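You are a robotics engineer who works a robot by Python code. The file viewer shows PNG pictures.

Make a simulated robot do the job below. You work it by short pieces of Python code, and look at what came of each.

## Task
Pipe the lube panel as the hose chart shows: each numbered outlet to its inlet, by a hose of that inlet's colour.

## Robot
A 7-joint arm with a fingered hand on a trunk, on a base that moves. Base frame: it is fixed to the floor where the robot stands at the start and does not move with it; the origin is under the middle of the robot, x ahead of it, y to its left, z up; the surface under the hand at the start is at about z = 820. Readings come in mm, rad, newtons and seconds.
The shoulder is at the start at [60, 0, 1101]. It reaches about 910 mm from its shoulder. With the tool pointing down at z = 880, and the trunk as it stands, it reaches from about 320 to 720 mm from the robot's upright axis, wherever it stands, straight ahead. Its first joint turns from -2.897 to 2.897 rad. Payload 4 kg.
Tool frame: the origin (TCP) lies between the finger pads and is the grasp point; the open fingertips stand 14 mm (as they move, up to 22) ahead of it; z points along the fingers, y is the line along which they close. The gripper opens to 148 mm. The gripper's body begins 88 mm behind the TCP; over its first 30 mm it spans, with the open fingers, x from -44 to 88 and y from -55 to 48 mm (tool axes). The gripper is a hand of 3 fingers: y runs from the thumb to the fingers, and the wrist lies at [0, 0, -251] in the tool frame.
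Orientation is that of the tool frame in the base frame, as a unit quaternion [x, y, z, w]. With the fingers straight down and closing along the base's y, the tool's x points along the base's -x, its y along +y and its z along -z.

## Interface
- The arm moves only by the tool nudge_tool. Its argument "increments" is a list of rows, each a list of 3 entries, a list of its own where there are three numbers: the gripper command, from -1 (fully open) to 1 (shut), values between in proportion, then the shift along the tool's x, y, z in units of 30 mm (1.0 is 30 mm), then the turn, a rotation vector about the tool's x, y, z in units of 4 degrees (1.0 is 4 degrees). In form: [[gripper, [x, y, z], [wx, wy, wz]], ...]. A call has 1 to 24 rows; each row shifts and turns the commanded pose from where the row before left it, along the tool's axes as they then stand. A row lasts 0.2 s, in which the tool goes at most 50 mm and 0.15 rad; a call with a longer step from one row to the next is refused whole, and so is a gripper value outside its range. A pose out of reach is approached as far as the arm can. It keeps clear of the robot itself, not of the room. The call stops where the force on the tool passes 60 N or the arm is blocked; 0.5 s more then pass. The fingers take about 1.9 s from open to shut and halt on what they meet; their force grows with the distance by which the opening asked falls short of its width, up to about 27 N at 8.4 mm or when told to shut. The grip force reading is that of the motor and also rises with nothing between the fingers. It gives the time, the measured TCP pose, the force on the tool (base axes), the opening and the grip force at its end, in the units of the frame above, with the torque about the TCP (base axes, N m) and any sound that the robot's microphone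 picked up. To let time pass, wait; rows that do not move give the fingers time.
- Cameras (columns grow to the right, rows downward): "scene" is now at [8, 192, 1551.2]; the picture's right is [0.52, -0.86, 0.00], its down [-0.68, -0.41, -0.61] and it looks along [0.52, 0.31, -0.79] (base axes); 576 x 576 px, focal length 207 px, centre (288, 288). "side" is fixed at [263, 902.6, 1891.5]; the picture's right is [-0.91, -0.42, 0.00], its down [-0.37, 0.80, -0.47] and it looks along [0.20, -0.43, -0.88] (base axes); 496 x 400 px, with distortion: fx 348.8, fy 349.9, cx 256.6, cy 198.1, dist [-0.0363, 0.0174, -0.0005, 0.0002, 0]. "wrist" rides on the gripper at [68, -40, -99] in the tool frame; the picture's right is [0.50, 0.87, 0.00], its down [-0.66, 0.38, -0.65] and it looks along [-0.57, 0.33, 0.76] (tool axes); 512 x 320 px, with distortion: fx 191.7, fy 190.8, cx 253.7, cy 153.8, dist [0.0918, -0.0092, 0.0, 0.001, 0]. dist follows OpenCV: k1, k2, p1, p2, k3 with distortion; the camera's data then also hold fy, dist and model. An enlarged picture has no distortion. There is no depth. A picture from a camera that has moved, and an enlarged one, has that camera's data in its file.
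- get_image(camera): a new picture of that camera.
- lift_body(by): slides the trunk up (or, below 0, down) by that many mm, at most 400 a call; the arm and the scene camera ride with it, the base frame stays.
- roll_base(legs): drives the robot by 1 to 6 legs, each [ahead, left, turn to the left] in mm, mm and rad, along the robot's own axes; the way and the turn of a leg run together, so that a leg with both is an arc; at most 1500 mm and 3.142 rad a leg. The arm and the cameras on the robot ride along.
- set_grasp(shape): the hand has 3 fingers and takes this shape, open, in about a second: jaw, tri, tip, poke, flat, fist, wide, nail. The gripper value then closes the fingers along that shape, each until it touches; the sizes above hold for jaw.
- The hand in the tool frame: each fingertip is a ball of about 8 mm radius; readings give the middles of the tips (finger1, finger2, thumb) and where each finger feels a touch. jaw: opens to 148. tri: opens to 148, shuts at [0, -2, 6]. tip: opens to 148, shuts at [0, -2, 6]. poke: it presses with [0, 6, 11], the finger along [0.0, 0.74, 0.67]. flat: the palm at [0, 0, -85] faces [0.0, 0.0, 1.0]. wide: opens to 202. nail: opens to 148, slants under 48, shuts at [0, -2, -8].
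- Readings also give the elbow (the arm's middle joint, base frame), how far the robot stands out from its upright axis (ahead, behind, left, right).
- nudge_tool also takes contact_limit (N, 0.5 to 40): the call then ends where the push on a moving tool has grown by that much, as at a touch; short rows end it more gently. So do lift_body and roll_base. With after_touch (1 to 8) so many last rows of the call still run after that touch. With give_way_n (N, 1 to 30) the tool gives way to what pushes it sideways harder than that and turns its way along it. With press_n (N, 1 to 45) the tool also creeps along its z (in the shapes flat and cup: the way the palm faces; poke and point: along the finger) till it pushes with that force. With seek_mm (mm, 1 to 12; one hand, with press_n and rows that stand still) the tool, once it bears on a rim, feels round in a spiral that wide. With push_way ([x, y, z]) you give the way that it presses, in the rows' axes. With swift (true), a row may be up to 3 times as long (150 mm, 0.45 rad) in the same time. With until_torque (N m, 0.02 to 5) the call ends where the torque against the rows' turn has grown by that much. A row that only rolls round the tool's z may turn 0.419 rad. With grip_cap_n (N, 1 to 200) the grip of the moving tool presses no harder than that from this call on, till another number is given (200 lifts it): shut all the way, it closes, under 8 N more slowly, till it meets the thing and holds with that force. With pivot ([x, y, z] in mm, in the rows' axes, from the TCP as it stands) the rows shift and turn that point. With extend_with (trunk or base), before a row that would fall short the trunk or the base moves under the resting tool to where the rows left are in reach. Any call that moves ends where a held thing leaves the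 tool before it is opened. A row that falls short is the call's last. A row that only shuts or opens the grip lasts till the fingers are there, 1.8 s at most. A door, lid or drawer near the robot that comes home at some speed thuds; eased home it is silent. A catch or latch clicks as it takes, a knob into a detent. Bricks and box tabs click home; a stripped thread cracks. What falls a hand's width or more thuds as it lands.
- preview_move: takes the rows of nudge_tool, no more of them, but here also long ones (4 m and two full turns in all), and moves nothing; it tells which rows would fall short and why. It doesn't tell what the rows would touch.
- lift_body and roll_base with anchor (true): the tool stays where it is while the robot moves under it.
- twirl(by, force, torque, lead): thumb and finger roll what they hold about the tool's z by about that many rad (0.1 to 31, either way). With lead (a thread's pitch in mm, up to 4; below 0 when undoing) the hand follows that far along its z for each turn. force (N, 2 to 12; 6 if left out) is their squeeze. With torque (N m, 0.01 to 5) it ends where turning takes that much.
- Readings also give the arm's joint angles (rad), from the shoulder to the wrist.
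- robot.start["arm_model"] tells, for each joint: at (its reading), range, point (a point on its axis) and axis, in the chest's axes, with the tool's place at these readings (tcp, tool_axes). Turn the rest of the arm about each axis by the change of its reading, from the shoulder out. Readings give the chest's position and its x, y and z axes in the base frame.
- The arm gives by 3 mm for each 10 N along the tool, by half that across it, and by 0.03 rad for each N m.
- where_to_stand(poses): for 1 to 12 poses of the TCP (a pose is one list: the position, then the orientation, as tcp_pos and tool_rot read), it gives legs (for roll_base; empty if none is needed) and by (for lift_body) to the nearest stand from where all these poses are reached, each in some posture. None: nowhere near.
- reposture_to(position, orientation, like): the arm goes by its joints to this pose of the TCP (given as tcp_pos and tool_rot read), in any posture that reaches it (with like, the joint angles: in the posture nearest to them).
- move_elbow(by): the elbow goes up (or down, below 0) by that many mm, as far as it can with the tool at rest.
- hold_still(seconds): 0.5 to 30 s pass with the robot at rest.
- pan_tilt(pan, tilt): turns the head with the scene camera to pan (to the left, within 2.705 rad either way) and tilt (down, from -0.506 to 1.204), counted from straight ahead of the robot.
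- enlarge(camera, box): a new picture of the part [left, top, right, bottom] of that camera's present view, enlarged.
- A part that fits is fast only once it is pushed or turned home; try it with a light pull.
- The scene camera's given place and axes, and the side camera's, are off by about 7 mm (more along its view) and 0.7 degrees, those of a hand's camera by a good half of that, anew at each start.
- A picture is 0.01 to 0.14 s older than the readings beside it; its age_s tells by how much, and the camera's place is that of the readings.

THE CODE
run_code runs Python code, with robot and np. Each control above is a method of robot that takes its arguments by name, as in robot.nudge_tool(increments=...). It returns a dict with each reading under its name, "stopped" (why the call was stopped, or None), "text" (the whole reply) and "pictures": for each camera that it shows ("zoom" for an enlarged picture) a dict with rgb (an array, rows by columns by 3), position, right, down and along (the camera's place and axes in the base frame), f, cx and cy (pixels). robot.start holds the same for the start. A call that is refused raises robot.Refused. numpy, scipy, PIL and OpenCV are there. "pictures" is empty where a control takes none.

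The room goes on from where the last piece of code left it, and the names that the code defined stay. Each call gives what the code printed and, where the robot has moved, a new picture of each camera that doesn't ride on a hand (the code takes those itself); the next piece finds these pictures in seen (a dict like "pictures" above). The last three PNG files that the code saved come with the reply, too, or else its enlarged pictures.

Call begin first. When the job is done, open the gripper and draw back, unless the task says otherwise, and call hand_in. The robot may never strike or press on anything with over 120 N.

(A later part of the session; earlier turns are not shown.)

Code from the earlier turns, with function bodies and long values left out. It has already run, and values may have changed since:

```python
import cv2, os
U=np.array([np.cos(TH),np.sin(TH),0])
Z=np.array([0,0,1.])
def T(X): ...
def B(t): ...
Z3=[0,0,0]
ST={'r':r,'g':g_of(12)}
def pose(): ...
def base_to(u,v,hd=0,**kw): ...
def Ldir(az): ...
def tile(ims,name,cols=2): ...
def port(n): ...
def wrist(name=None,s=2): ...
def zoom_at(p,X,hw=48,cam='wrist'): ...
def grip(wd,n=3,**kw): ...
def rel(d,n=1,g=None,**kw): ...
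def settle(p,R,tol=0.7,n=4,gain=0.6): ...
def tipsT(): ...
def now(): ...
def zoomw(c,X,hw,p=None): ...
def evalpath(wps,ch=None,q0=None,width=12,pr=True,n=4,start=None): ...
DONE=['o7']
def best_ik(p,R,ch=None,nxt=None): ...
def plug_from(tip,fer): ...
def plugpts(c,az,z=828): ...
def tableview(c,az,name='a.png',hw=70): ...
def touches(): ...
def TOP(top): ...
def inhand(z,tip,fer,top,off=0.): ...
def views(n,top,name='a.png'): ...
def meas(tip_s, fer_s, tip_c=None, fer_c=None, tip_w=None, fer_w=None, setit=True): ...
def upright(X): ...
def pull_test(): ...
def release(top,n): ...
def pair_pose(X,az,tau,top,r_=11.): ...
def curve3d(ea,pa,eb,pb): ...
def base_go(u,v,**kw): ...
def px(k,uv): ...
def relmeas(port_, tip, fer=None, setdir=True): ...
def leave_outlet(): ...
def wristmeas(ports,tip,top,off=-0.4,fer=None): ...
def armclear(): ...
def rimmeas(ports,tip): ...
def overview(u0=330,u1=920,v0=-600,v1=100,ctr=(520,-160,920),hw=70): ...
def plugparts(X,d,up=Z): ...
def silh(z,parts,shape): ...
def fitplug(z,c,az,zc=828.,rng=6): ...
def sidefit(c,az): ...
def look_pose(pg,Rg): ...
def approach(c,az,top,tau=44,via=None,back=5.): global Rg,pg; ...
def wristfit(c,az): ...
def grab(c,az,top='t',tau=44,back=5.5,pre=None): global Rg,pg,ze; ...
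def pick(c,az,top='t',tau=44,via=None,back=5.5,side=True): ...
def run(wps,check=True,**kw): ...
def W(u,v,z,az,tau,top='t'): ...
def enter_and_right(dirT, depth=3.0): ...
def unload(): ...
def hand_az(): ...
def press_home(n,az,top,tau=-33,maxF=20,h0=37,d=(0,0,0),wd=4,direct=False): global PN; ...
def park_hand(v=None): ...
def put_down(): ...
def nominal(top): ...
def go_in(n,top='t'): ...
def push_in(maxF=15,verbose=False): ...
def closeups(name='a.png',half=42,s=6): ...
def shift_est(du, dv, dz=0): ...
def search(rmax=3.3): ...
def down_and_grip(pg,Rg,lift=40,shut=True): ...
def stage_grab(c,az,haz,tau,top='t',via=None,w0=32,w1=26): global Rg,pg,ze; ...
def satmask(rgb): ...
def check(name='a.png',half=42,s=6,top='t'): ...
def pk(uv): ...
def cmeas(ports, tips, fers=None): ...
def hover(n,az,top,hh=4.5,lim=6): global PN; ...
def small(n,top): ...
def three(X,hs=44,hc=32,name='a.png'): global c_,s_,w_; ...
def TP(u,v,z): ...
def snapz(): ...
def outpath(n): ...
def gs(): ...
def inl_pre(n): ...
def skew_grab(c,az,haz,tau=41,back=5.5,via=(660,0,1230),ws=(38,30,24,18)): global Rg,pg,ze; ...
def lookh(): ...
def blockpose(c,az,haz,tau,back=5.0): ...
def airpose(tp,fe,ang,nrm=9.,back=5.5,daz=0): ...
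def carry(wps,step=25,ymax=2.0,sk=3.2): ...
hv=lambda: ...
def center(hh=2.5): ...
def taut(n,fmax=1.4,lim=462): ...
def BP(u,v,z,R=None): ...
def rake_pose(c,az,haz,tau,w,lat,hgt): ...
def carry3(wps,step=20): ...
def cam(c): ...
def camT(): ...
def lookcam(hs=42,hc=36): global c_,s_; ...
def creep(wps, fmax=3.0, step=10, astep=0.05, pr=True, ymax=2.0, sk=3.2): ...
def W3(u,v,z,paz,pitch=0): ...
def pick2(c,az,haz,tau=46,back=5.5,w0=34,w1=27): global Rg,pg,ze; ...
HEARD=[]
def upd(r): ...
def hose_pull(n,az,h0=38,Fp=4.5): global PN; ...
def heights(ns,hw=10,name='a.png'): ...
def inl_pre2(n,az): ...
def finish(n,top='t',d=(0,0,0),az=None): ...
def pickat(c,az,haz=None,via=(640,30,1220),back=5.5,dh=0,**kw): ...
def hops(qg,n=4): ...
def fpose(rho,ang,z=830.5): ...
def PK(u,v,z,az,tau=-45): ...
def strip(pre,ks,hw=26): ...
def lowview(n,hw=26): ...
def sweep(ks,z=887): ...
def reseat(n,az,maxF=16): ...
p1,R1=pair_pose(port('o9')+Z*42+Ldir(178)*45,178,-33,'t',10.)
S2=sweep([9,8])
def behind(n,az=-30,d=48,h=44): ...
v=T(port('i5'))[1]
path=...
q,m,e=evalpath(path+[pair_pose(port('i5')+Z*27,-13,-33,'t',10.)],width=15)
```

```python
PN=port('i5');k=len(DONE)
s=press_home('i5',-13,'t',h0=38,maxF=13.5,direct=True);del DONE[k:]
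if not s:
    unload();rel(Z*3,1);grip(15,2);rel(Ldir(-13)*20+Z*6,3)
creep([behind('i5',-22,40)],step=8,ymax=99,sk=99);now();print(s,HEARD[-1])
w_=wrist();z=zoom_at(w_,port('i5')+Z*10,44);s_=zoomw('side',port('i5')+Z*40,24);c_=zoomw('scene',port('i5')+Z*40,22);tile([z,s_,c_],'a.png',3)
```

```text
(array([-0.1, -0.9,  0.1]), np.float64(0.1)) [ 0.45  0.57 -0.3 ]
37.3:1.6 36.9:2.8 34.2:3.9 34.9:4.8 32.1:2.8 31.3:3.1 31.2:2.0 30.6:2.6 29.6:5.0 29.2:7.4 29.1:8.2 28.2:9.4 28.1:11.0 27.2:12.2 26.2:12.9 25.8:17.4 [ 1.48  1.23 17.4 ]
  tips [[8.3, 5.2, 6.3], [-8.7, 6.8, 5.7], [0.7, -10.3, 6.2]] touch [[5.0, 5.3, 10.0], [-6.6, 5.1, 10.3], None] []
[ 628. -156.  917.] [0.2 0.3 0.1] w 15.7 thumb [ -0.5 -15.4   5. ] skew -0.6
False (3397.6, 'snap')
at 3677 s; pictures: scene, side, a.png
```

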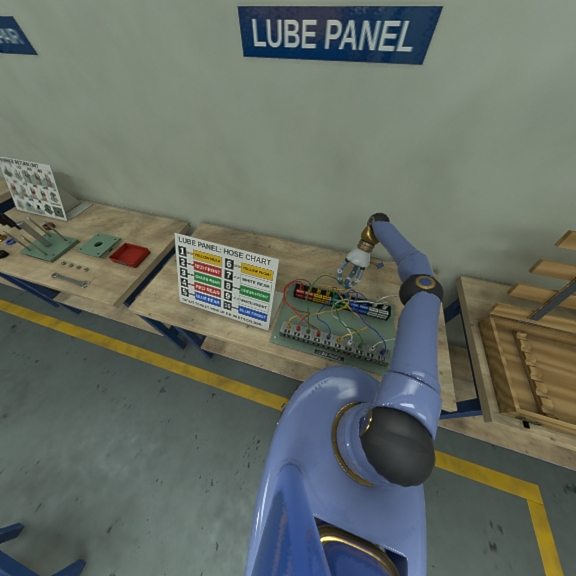

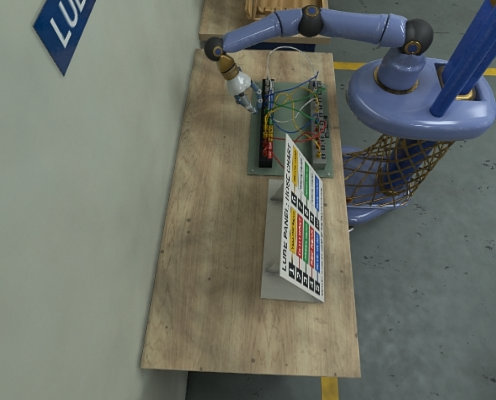

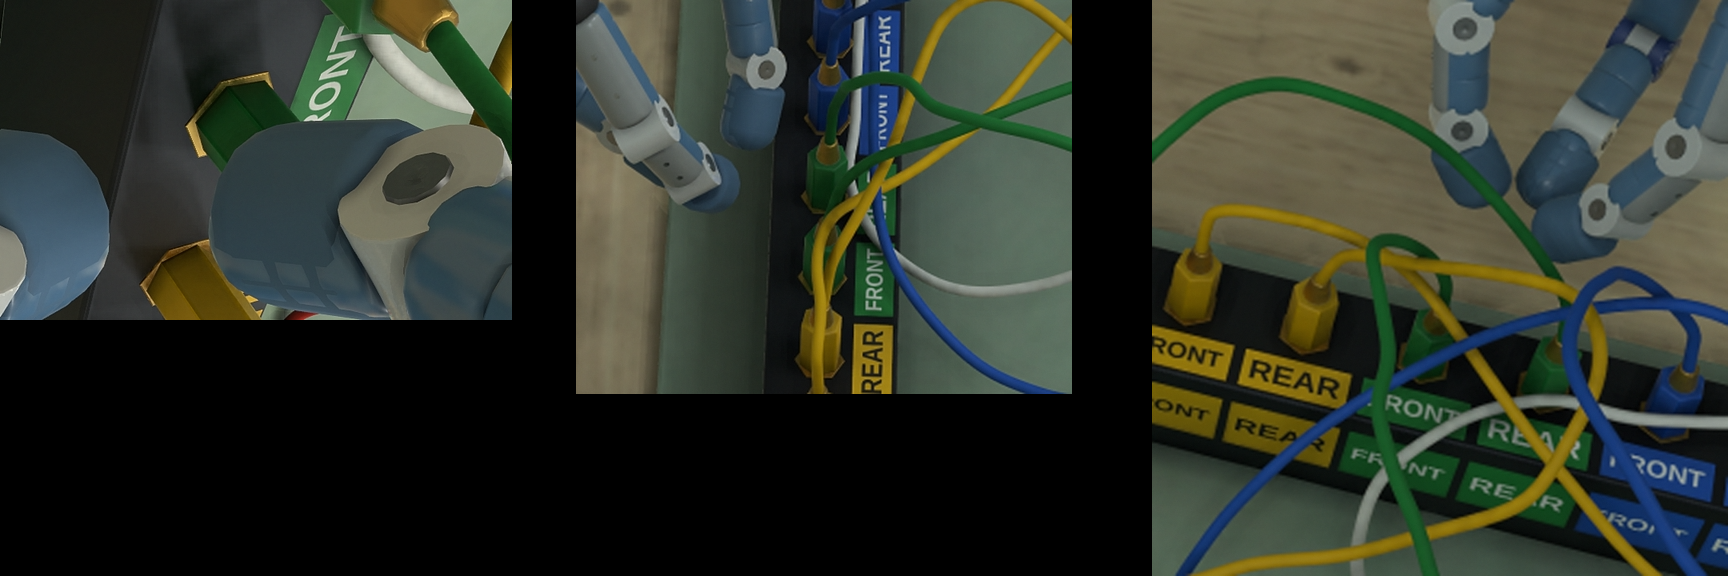

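```python
creep([W(655,-175,940,-36,-26),W(680,-200,1010,-50,-10),W(690,-280,1130,-70,0)],step=15,ymax=99,sk=99)
base_to(58,-350);base_to(58,-430);now()
e2=zoomw('side',port('i9')+Z*30,22);e1=zoomw('scene',port('i9')+Z*30,22);tile([e2,e1],'a.png',2)
```

```text
[ 655. -174.  940.] [ 0.3 -0.7  0.1] w 15.7 thumb [ -0.5 -15.4   5. ] skew -0.6
[ 680. -200. 1009.] [-0.2  0.3  0.1] w 15.7 thumb [ -0.5 -15.4   5. ] skew -0.6
[ 691. -280. 1132.] [ 0.  -0.4  0.2] w 15.7 thumb [ -0.5 -15.4   5. ] skew -0.6
base (array([  56.43, -349.28, 1149.  ]), np.float64(-0.06657178228901243)) None [183.4, -302.4, 0.393]
base (array([  58.83, -431.56, 1148.7 ]), np.float64(-0.00486527848374492)) None [217.0, -381.0, 0.393]
at 3691 s; pictures: scene, side, a.png
```

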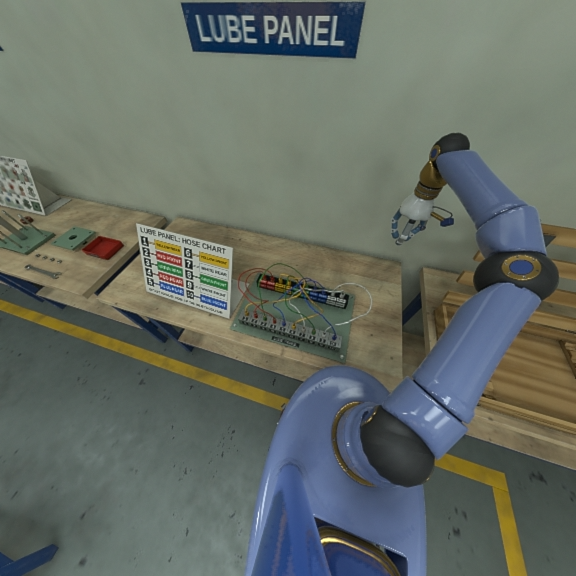

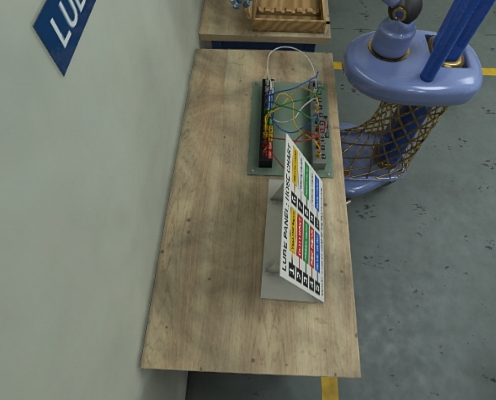

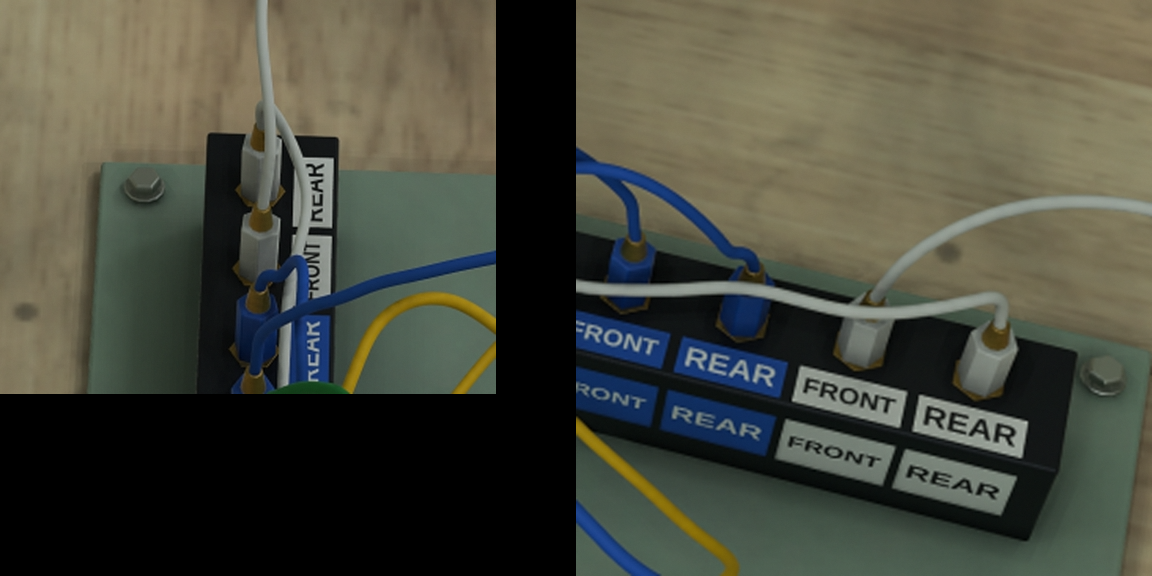

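```python
curve3d(e1,[(424,297),(390,304),(340,311),(290,313),(240,303),(170,288),(100,290)],e2,[(259,122),(263,104),(280,113),(295,150),(304,200),(301,245),(290,295),(284,350),(282,385)])
curve3d(e1,[(310,282),(340,252),(400,220),(480,203)],e2,[(261,205),(268,160),(269,110),(264,50),(261,0)])
curve3d(e1,[(170,254),(140,240),(100,200),(50,172)],e2,[(261,288),(270,274),(292,262),(302,270),(304,320),(302,380)])
```

```text
(424, 297) [[586.0, -324.0, 915.0]]
(390, 304) [[585.0, -317.0, 911.0], [579.0, -315.0, 918.0]]
(340, 311) [[574.0, -301.0, 915.0]]
(290, 313) [[571.0, -287.0, 912.0]]
(240, 303) [[570.0, -272.0, 912.0]]
(170, 288) [[572.0, -250.0, 908.0]]
(100, 290) [[575.0, -229.0, 894.0]]
(310, 282) [[583.0, -291.0, 913.0]]
(340, 252) [[583.0, -297.0, 932.0]]
(400, 220) [[586.0, -310.0, 950.0]]
(480, 203) []
(170, 254) [[581.0, -247.0, 912.0]]
(140, 240) [[583.0, -238.0, 914.0], [574.0, -238.0, 926.0]]
(100, 200) [[583.0, -223.0, 929.0], [574.0, -224.0, 940.0], [574.0, -224.0, 940.0]]
(50, 172) [[581.0, -208.0, 942.0], [570.0, -208.0, 953.0]]
at 3691 s; pictures: none, as the robot has not moved
```

```python
r=upd(robot.set_grasp(shape='poke'));grip(15,2);th=np.array(ST['r']['fingertips'][2]);print(th)
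pa=[PK(680,-330,1010,-58,-15),PK(632,-295,935,-42,-38),PK(606,-281,900,-27,-42),PK(585,-271,900,-21,-44),PK(563,-265,900,-19,-45)]
q,m,e=evalpath(pa+[PK(562,-285,965,-19)],width=0)
if e<2.5:
    ok=creep(pa[:3],step=15,astep=.07,ymax=99,sk=99);settle(*pa[2],tol=1.)
    ok=ok and creep(pa[3:],step=4,fmax=2.8,ymax=99,sk=99)
    print(tipsT());three(T(port('i9'))+[0,5,45],24,22)
```

```text
[-0.1  0.4  6.5]
[ 681. -332. 1016.] [-0.07  0.88 -0.    1.05  0.24  1.35 -2.12] m 0.59 e 0.2 {}
[ 635. -298.  940.] [-0.05  1.17  0.    0.85  0.45  1.62 -2.45] m 0.39 e 0.5 {}
[ 610. -283.  905.] [-0.11  1.33  0.    0.68  0.38  1.76 -2.61] m 0.25 e 0.8 {'h_plugs': 0}
[ 589. -273.  904.] [-0.15  1.31  0.    0.73  0.36  1.78 -2.67] m 0.22 e 0.7 {'h_plugs': -7}
[ 568. -267.  904.] [-0.17  1.25 -0.    0.88  0.36  1.73 -2.71] m 0.24 e 0.6 {'h_plugs': -3}
[ 567. -287.  969.] [-0.14  1.11  0.    0.94  0.34  1.8  -2.72] m 0.21 e 0.5 {'h_plugs': 2}
[ 681. -332. 1016.] [-0.4 -0.3 -0.4] w 0.0 thumb [-0.1  0.4  6.5] skew -1.5
[ 634. -297.  939.] [-0.3  0.1  0.5] w 0.0 thumb [-0.1  0.4  6.5] skew -1.5
[ 611. -284.  904.] [ 0.6 -0.1  0.8] w 0.0 thumb [-0.1  0.4  6.5] skew -1.5
[ 590. -273.  906.] [ 0.5  0.4 -0.3] w 0.0 thumb [-0.1  0.4  6.5] skew -1.5
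[ 567. -268.  906.] [ 0.6 -0.8  0.4] w 0.0 thumb [-0.1  0.4  6.5] skew -1.1
[[ 577.37 -288.28  935.45]
 [ 587.48 -256.86  936.31]
 [ 562.23 -266.23  901.29]]
at 3715 s; pictures: scene, side, a.png
```

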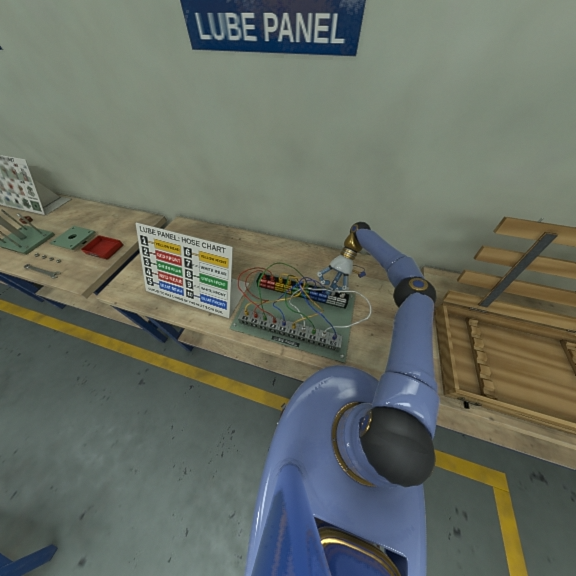

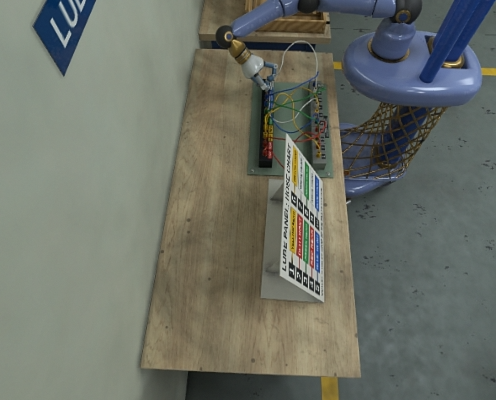

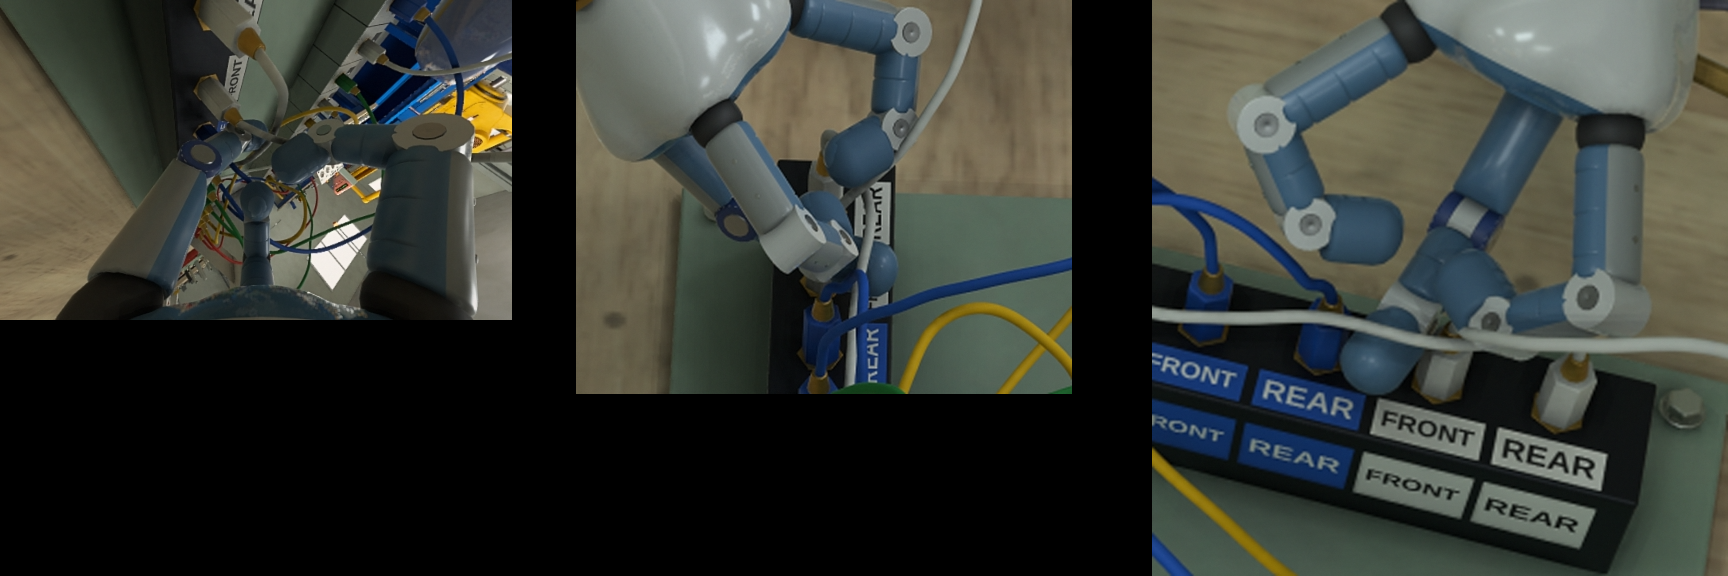

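```python
ok=creep([PK(562,-267,925,-19),PK(561,-277,952,-19),PK(561,-290,972,-19)],step=4,fmax=2.8,ymax=99,sk=99)
print(tipsT());three(T(port('i9'))+[0,5,65],30,28)
```

```text
[ 566. -270.  929.] [ 0.7 -0.3 -0.2] w 0.0 thumb [-0.1  0.4  6.5] skew -0.6
[ 567. -279.  957.] [-0.3  0.1  0.2] w 0.0 thumb [0.  1.  5.9] skew -0.8
[ 565. -291.  977.] [-0.1 -0.7 -1.9] w 0.0 thumb [0.4 0.3 5.9] skew -0.8
[[ 575.34 -312.46 1007.22]
 [ 585.55 -279.7  1007.54]
 [ 560.72 -289.84  972.84]]
at 3724 s; pictures: scene, side, a.png
```

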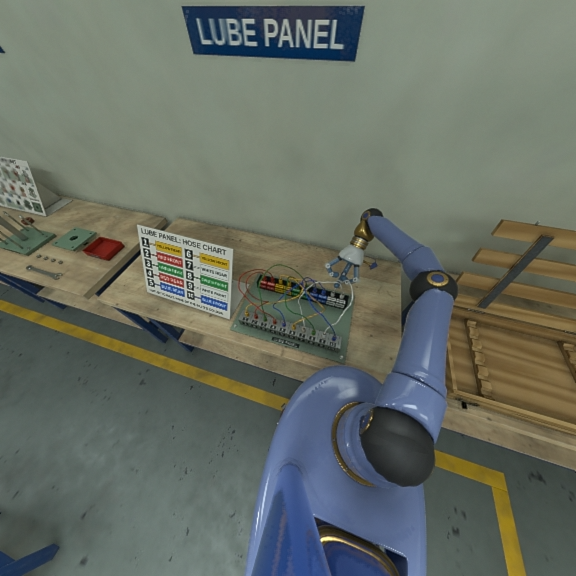

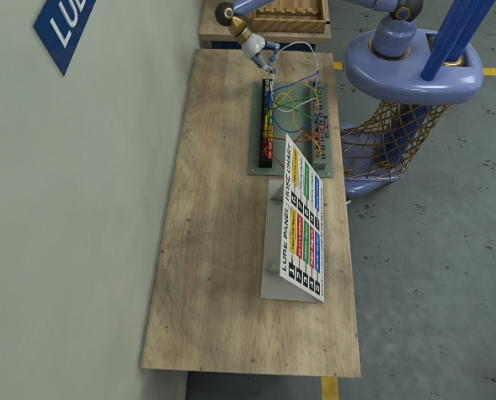

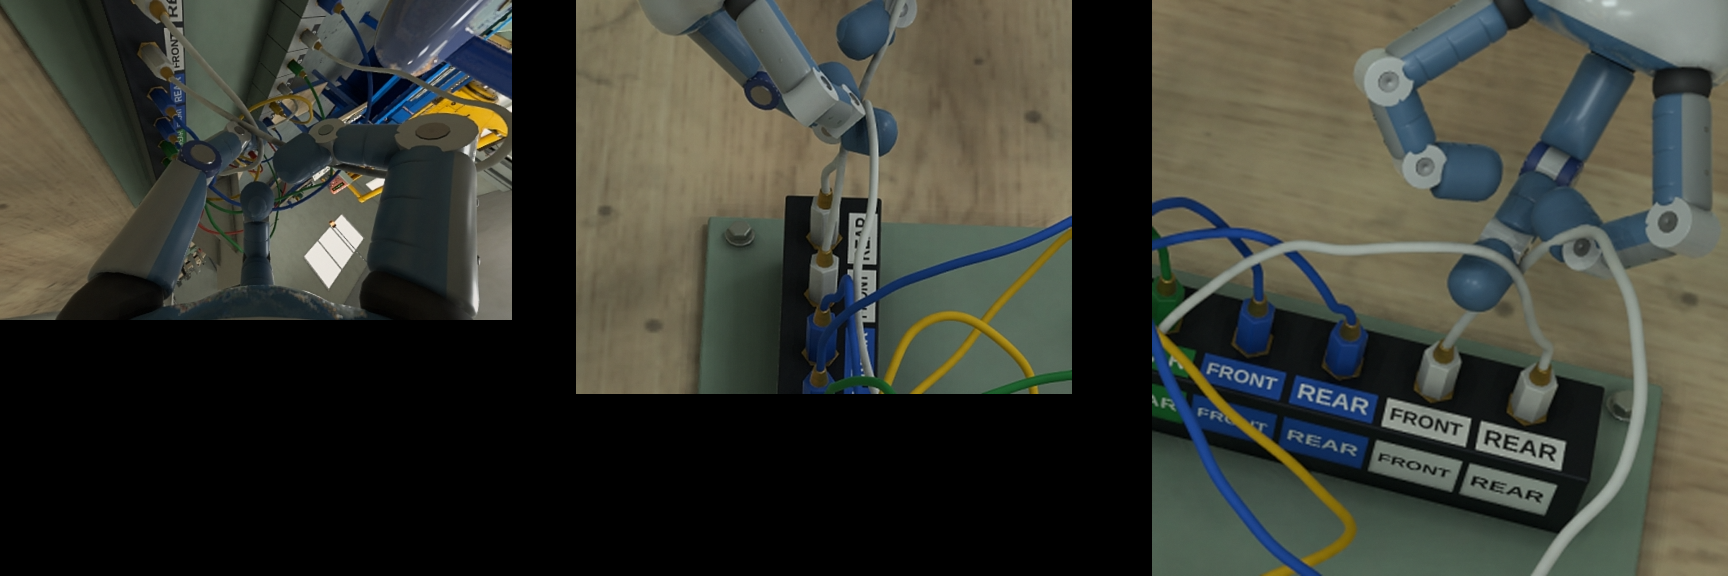

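```python
ok=creep([PK(563,-281,950,-19),PK(582,-281,936,-22,-44),PK(608,-290,932,-29,-41),PK(636,-300,940,-42,-36)],step=5,fmax=2.8,ymax=99,sk=99)
three(T(port('i9'))+[0,5,55],34,32)
```

```text
[ 568. -283.  954.] [0.4 0.3 1. ] w 0.0 thumb [-0.1  0.5  4.9] skew -0.8
[ 587. -283.  939.] [-0.8 -0.1 -0.9] w 0.0 thumb [-0.1  0.5  4.9] skew -0.8
[ 612. -292.  937.] [-0.8  0.1  0.1] w 0.0 thumb [-0.1  0.5  4.9] skew -0.8
[ 639. -302.  945.] [-0.5 -0.4  1.1] w 0.0 thumb [-0.1  0.5  4.9] skew -0.8
at 3735 s; pictures: scene, side, a.png
```

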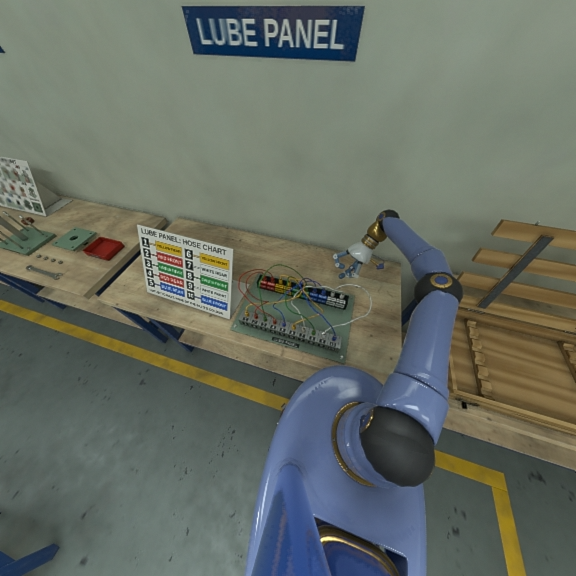

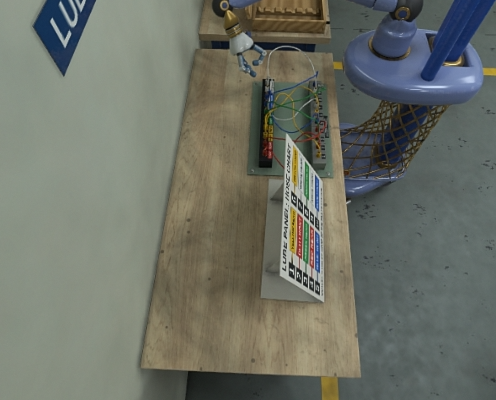

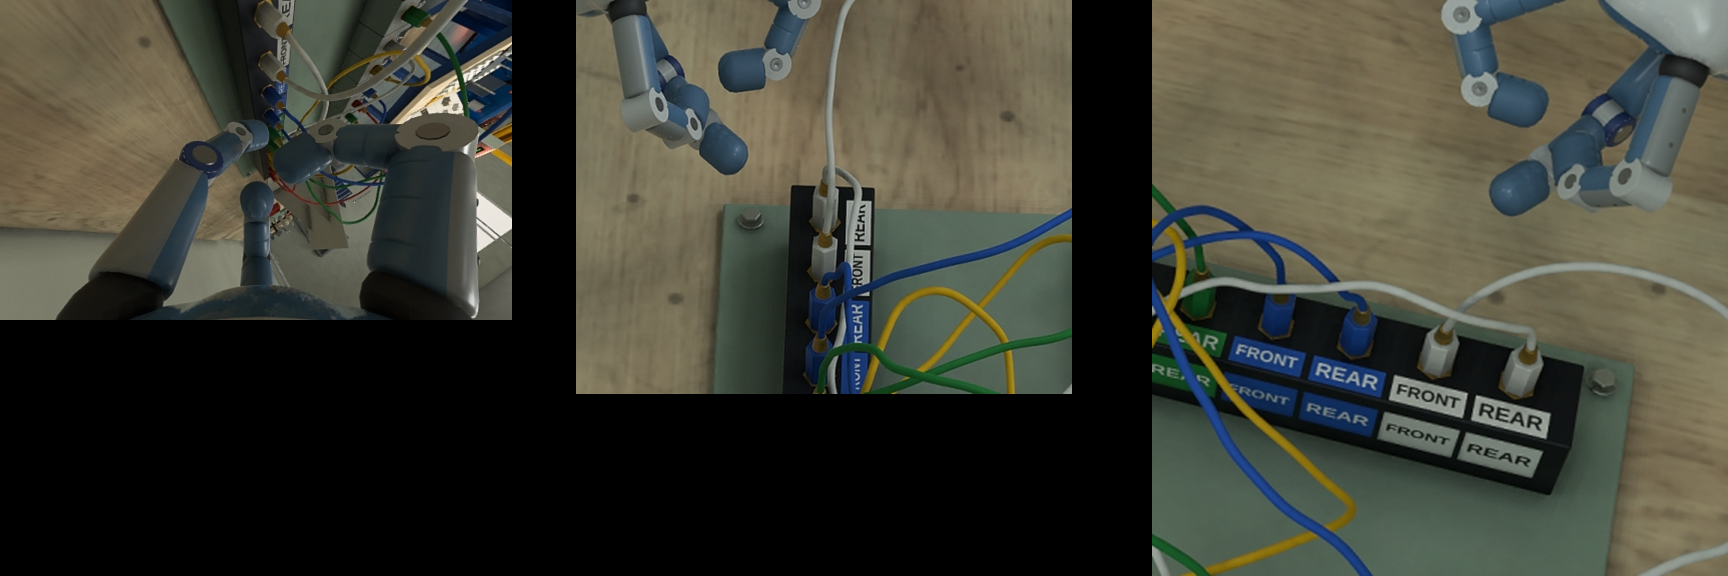

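```python
ok=creep([PK(608,-282,905,-28,-41),PK(585,-271,904,-21,-44),PK(560,-265,905,-19)],step=5,fmax=2.8,ymax=99,sk=99)
ok=ok and creep([PK(560,-268,932,-19),PK(560,-285,962,-19),PK(560,-310,976,-19),PK(560,-334,974,-19)],step=4,fmax=2.8,ymax=99,sk=99)
three(T(port('i10'))+[0,5,65],32,30)
```

```text
[ 612. -284.  910.] [-0.1  0.  -0.1] w 0.0 thumb [-0.1  0.5  4.9] skew -0.8
[ 590. -273.  908.] [1.3 0.1 0.4] w 0.0 thumb [-0.1  0.5  4.9] skew -0.8
[ 564. -266.  909.] [ 0.4 -0.6  1. ] w 0.0 thumb [-0.1  0.5  4.9] skew -0.6
[ 565. -270.  938.] [-0.9 -1.7 -0.4] w 0.0 thumb [0.1 0.2 6.3] skew -1.5
[ 565. -286.  967.] [ 0.7 -0.3 -1.7] w 0.0 thumb [0.1 0.2 6.3] skew -1.5
[ 564. -310.  981.] [ 0.4  0.4 -1.5] w 0.0 thumb [-0.6 -0.2  6.7] skew -1.5
[ 565. -336.  977.] [ 0.1 -0.3 -0.7] w 0.0 thumb [0.  1.2 6.2] skew -1.5
at 3759 s; pictures: scene, side, a.png
```

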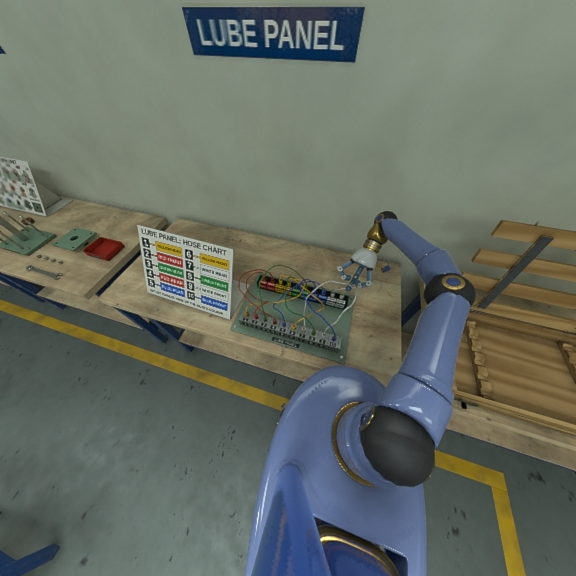

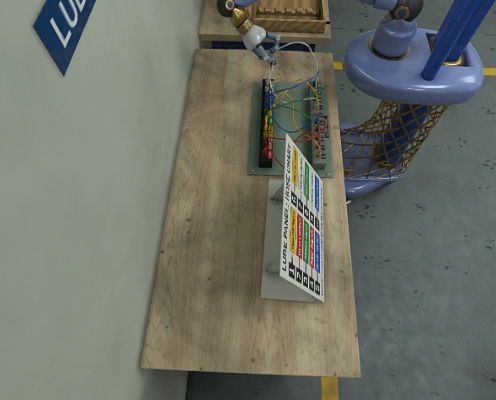

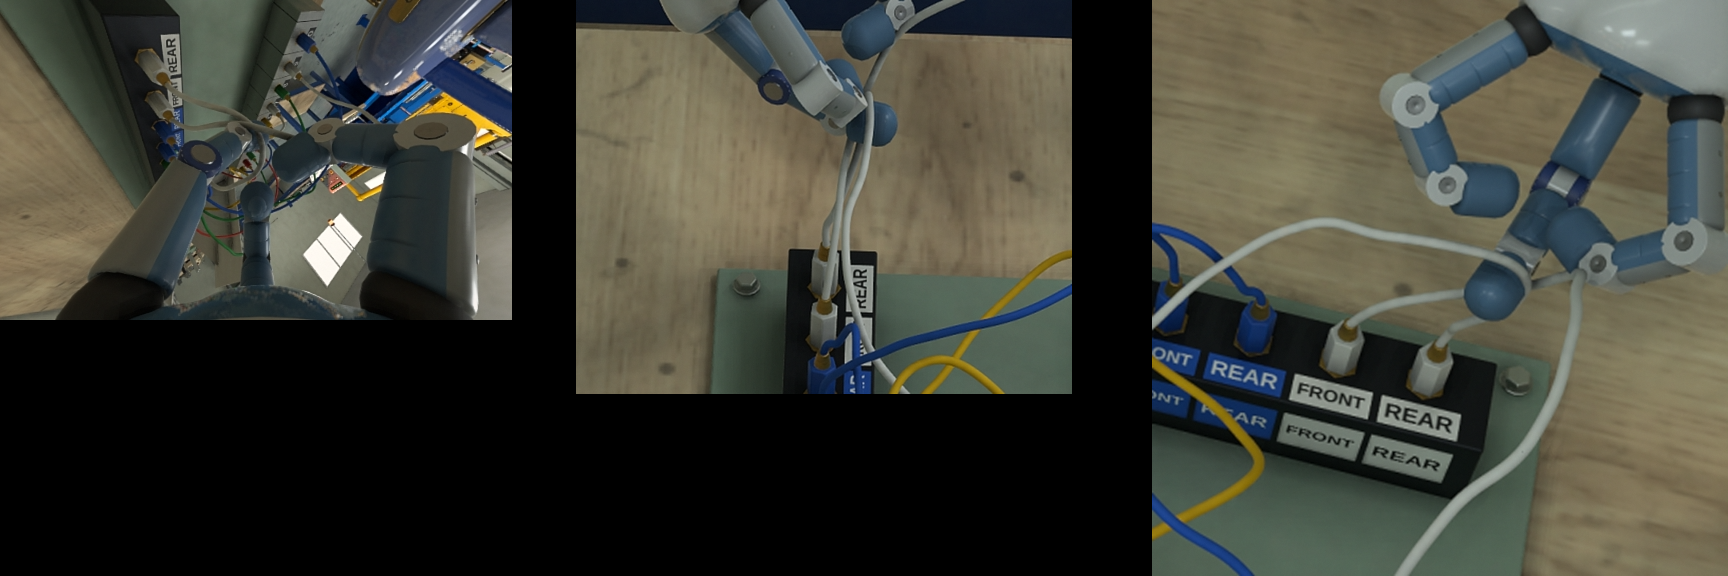

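```python
ok=creep([PK(566,-330,964,-20),PK(598,-338,956,-28,-41),PK(636,-352,960,-42,-34)],step=5,fmax=2.8,ymax=99,sk=99)
three(T(port('i9'))+[0,-10,55],36,34)
if ok:
    ok=creep([PK(675,-365,1010,-56,-14),W(680,-400,1170,-75,0)],step=12,fmax=2.8,ymax=99,sk=99)
    if ok: upd(robot.set_grasp(shape='jaw'));grip(15,3)
```

```text
[ 569. -332.  967.] [-0.1 -1.   0.4] w 0.0 thumb [ 0.  -0.3  6.3] skew -1.5
[ 604. -341.  960.] [-0.3 -0.5  0.6] w 0.0 thumb [0.4 0.1 5.9] skew -1.5
[ 639. -353.  966.] [-1.1 -0.6  0.5] w 0.0 thumb [0.4 0.1 5.9] skew -1.5
[ 676. -366. 1016.] [ 0.6 -0.2  0.4] w 0.0 thumb [0.4 0.1 5.9] skew -1.5
[ 681. -399. 1170.] [-0.5 -0.5 -0.7] w 0.0 thumb [0.4 0.1 5.9] skew -1.5
at 3784 s; pictures: scene, side, a.png
```

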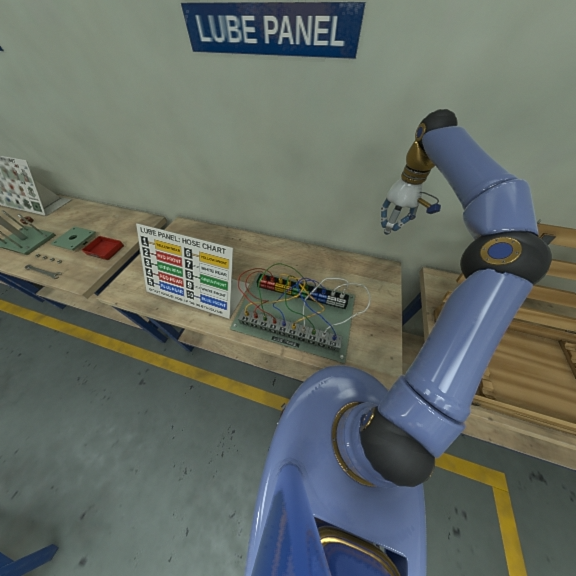

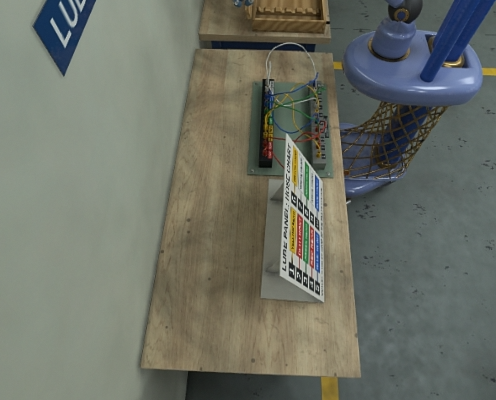

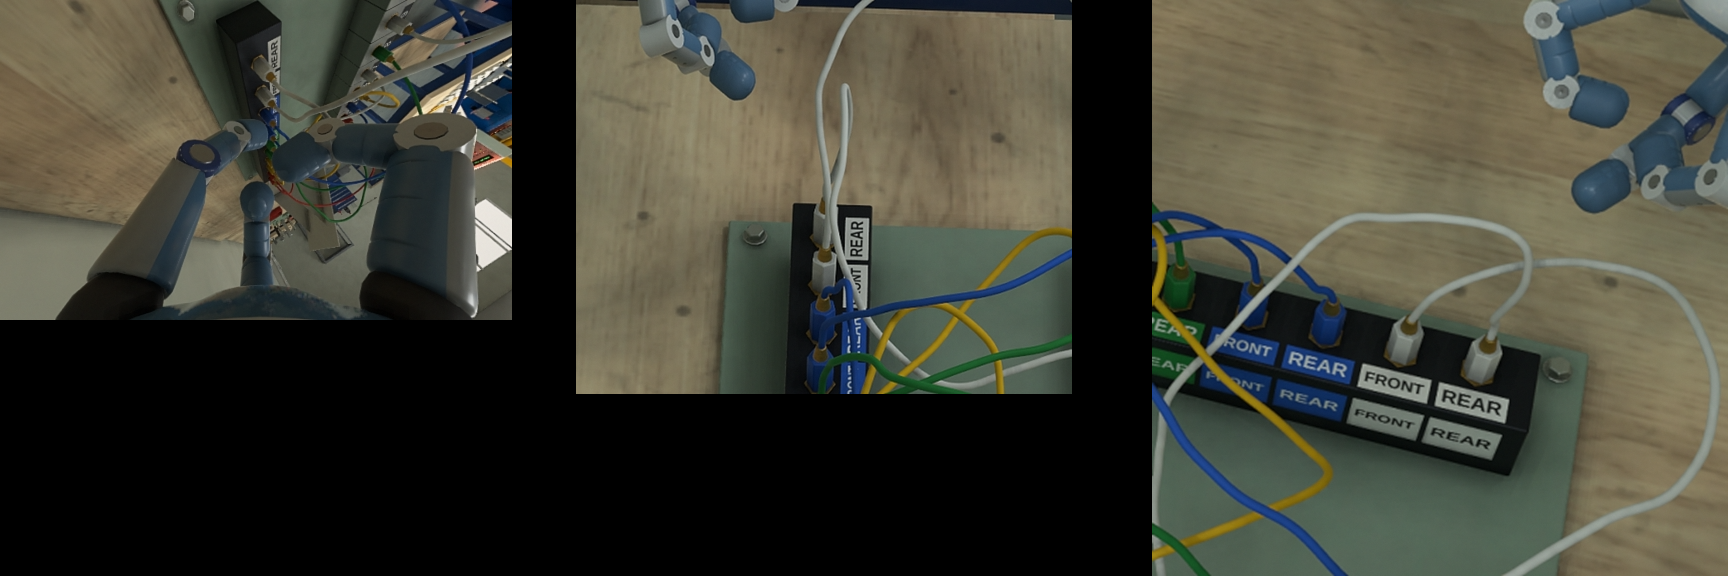

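```python
creep([W(540,-480,1240,-100,0),W(420,-500,1270,230,0)],step=25,astep=.12,ymax=99,sk=99)
v=T(port('o10'))[1];base_go(-12,v-385)
ok=creep([W(290,v-60,1190,190,-15),W(282,v-30,990,178,-35),W(305,v-30,925,178,-45)],step=22,astep=.1,ymax=99,sk=99)
if ok:
    SW=sweep([10,9,8,7,6,5,4,3,2,1])
    tile([SW['o%d'%k][100:] for k in range(1,11)],'a.png',5);tile([SW['i%d'%k][100:] for k in range(1,11)],'b.png',5)
```

```text
[ 539. -480. 1242.] [0.2 0.9 0.1] w 15.9 thumb [  0.2 -15.4   6.3] skew -0.8
[ 422. -499. 1271.] [ 0.5 -0.2 -1.1] w 15.9 thumb [  0.2 -15.4   6.3] skew -0.8
base (array([  34.04, -431.04, 1149.3 ]), np.float64(-0.00486527848374492)) None [195.6, -385.2, 0.396]
base (array([ -13.61, -714.37, 1149.4 ]), np.float64(0.3419917476364995)) None [262.9, -666.6, 0.394]
[ 290. -386. 1192.] [-0.3  0.4  0.3] w 15.9 thumb [  0.2 -15.4   6.3] skew -0.8
[ 284. -358.  993.] [-0.4  0.1  0.5] w 15.9 thumb [  0.2 -15.4   6.3] skew -0.8
[ 305. -356.  924.] [ 1.2 -0.2 -0.1] w 15.9 thumb [  0.2 -15.4   6.3] skew -0.8
base (array([ -10.96, -620.43, 1148.7 ]), np.float64(-0.06657178228901243)) None [229.3, -576.9, 0.389]
base (array([ -12.12, -543.  , 1149.5 ]), np.float64(0.02598737886404633)) None [196.7, -506.7, 0.393]
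base (array([ -13.14, -432.06, 1148.5 ]), np.float64(0.02598737886404633)) None [153.9, -401.9, 0.395]
base (array([ -11.46, -353.52, 1148.1 ]), np.float64(0.02598737886404633)) None [126.4, -333.1, 0.393]
at 3831 s; pictures: scene, side, a.png, b.png
```

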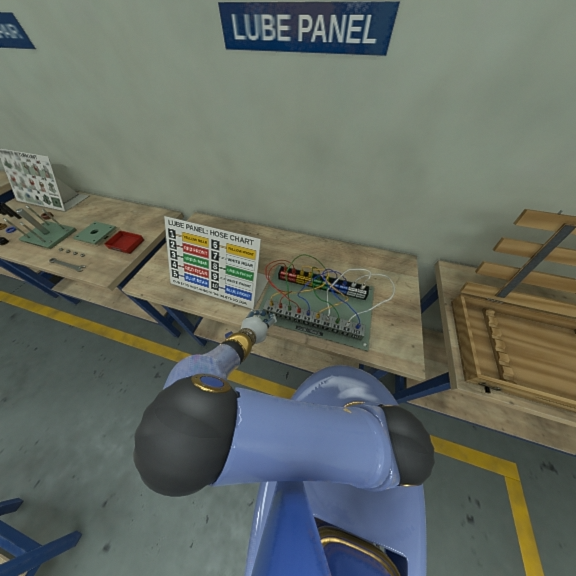

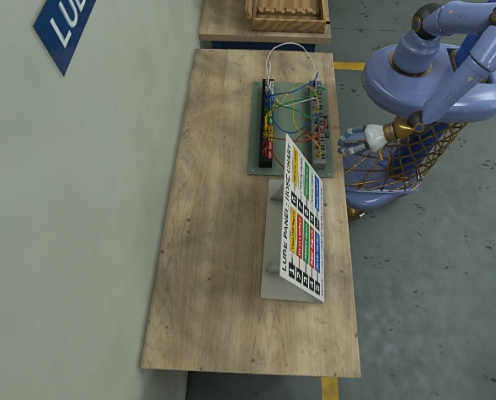

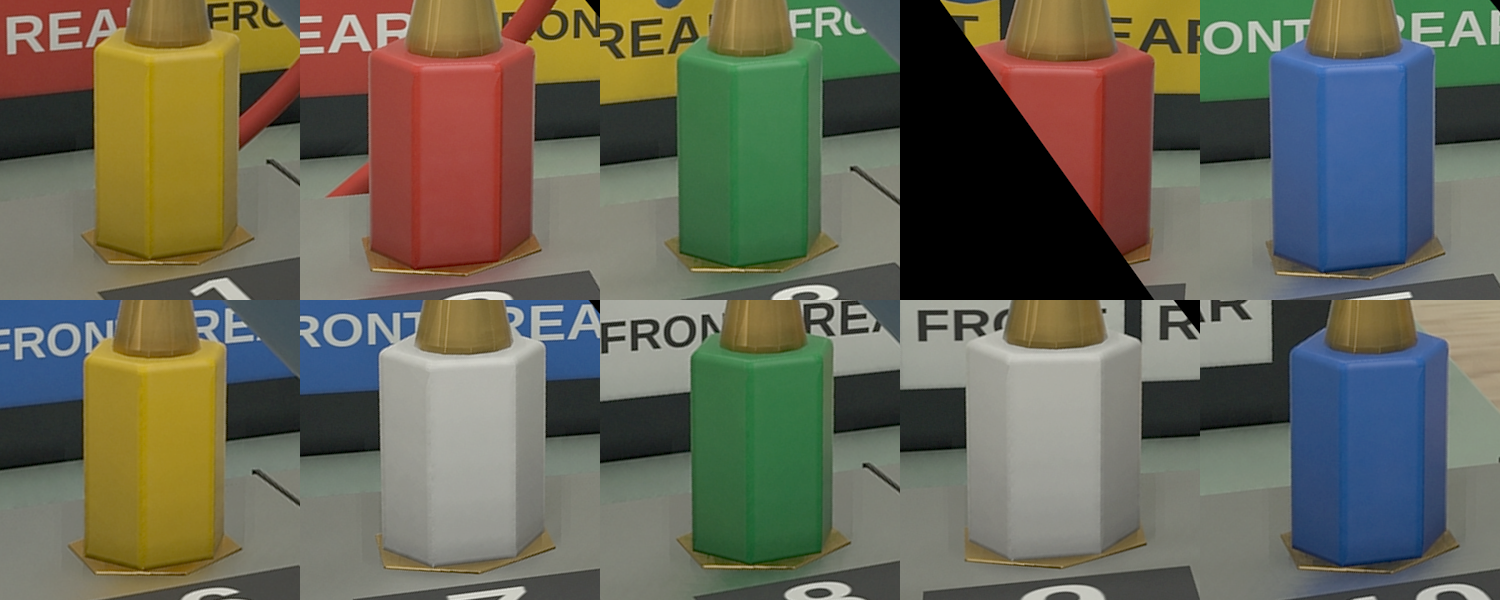

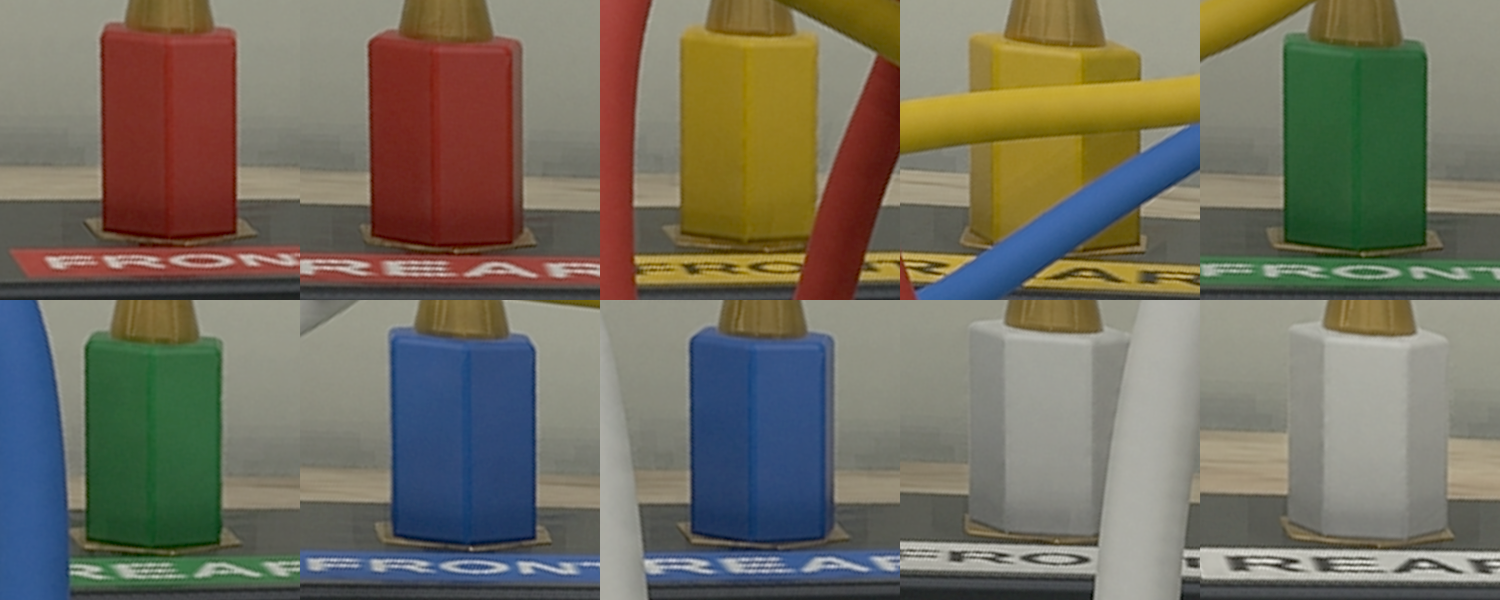

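```python
p,R=pose();print(T(p),ST['r']['joint angles'])
ok=creep([(p-U*20+Z*30,R),W(285,-20,1020,182,-30),W(290,-90,1200,195,-10),W(380,-380,1290,235,0)],step=22,astep=.1,ymax=99,sk=99)
print(ok,ST['r']['joint angles'],armclear())
ST['g']=-1.;upd(robot.nudge_tool(increments=[[-1.,Z3,Z3]]*3))
base_to(-130,-260);upd(robot.pan_tilt(pan=0.15,tilt=0.9));r=upd(robot.hold_still(seconds=3));print(T(pose()[0]),r['grip_width'],r['ft_force'],HEARD)
e1=zoomw('scene',B([490,-165,930]),56);e2=zoomw('side',B([490,-170,930]),74)
tile([cv2.resize(e1['rgb'],None,fx=1.5,fy=1.5,interpolation=cv2.INTER_CUBIC),cv2.resize(e2['rgb'],None,fx=1.8,fy=1.8,interpolation=cv2.INTER_CUBIC)],'a.png',2)
s0=robot.start['pictures']['side']['rgb'];s1=robot.get_image(camera='side')['pictures']['side']['rgb'];tile([s0,s1],'b.png',2)
```

```text
[312.25   4.66 912.5 ] [1.25, -0.859, 2.566, 2.131, -1.196, 0.52, 2.677]
[312.   5. 912.] [0.2 0.  0.6] w 15.9 thumb [  0.2 -15.4   6.3] skew -0.8
[ 287.  -20. 1019.] [1.  0.5 0.3] w 15.9 thumb [  0.2 -15.4   6.3] skew -0.8
[ 290.  -90. 1200.] [1.3 0.4 0.2] w 15.9 thumb [  0.2 -15.4   6.3] skew -0.8
[ 380. -379. 1288.] [-0.8  0.3  0.5] w 15.9 thumb [  0.2 -15.4   6.3] skew -0.8
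True [1.395, 0.627, 2.035, 1.592, -0.567, 1.815, -0.386] {'plugs': 99}
base (array([-130.38, -259.89, 1147.5 ]), np.float64(-0.14105744183523708)) None [-22.1, -286.2, 0.389]
[ 263.23 -284.6  1290.6 ] 145.2 [0.4, -0.5, 0.6] [(2418.1, 'snap'), (2515.6, 'snap'), (2738.8, 'snap'), (2888.0, 'snap'), (3254.8, 'snap'), (3397.6, 'snap')]
at 3853 s; pictures: scene, side, a.png, b.png
```

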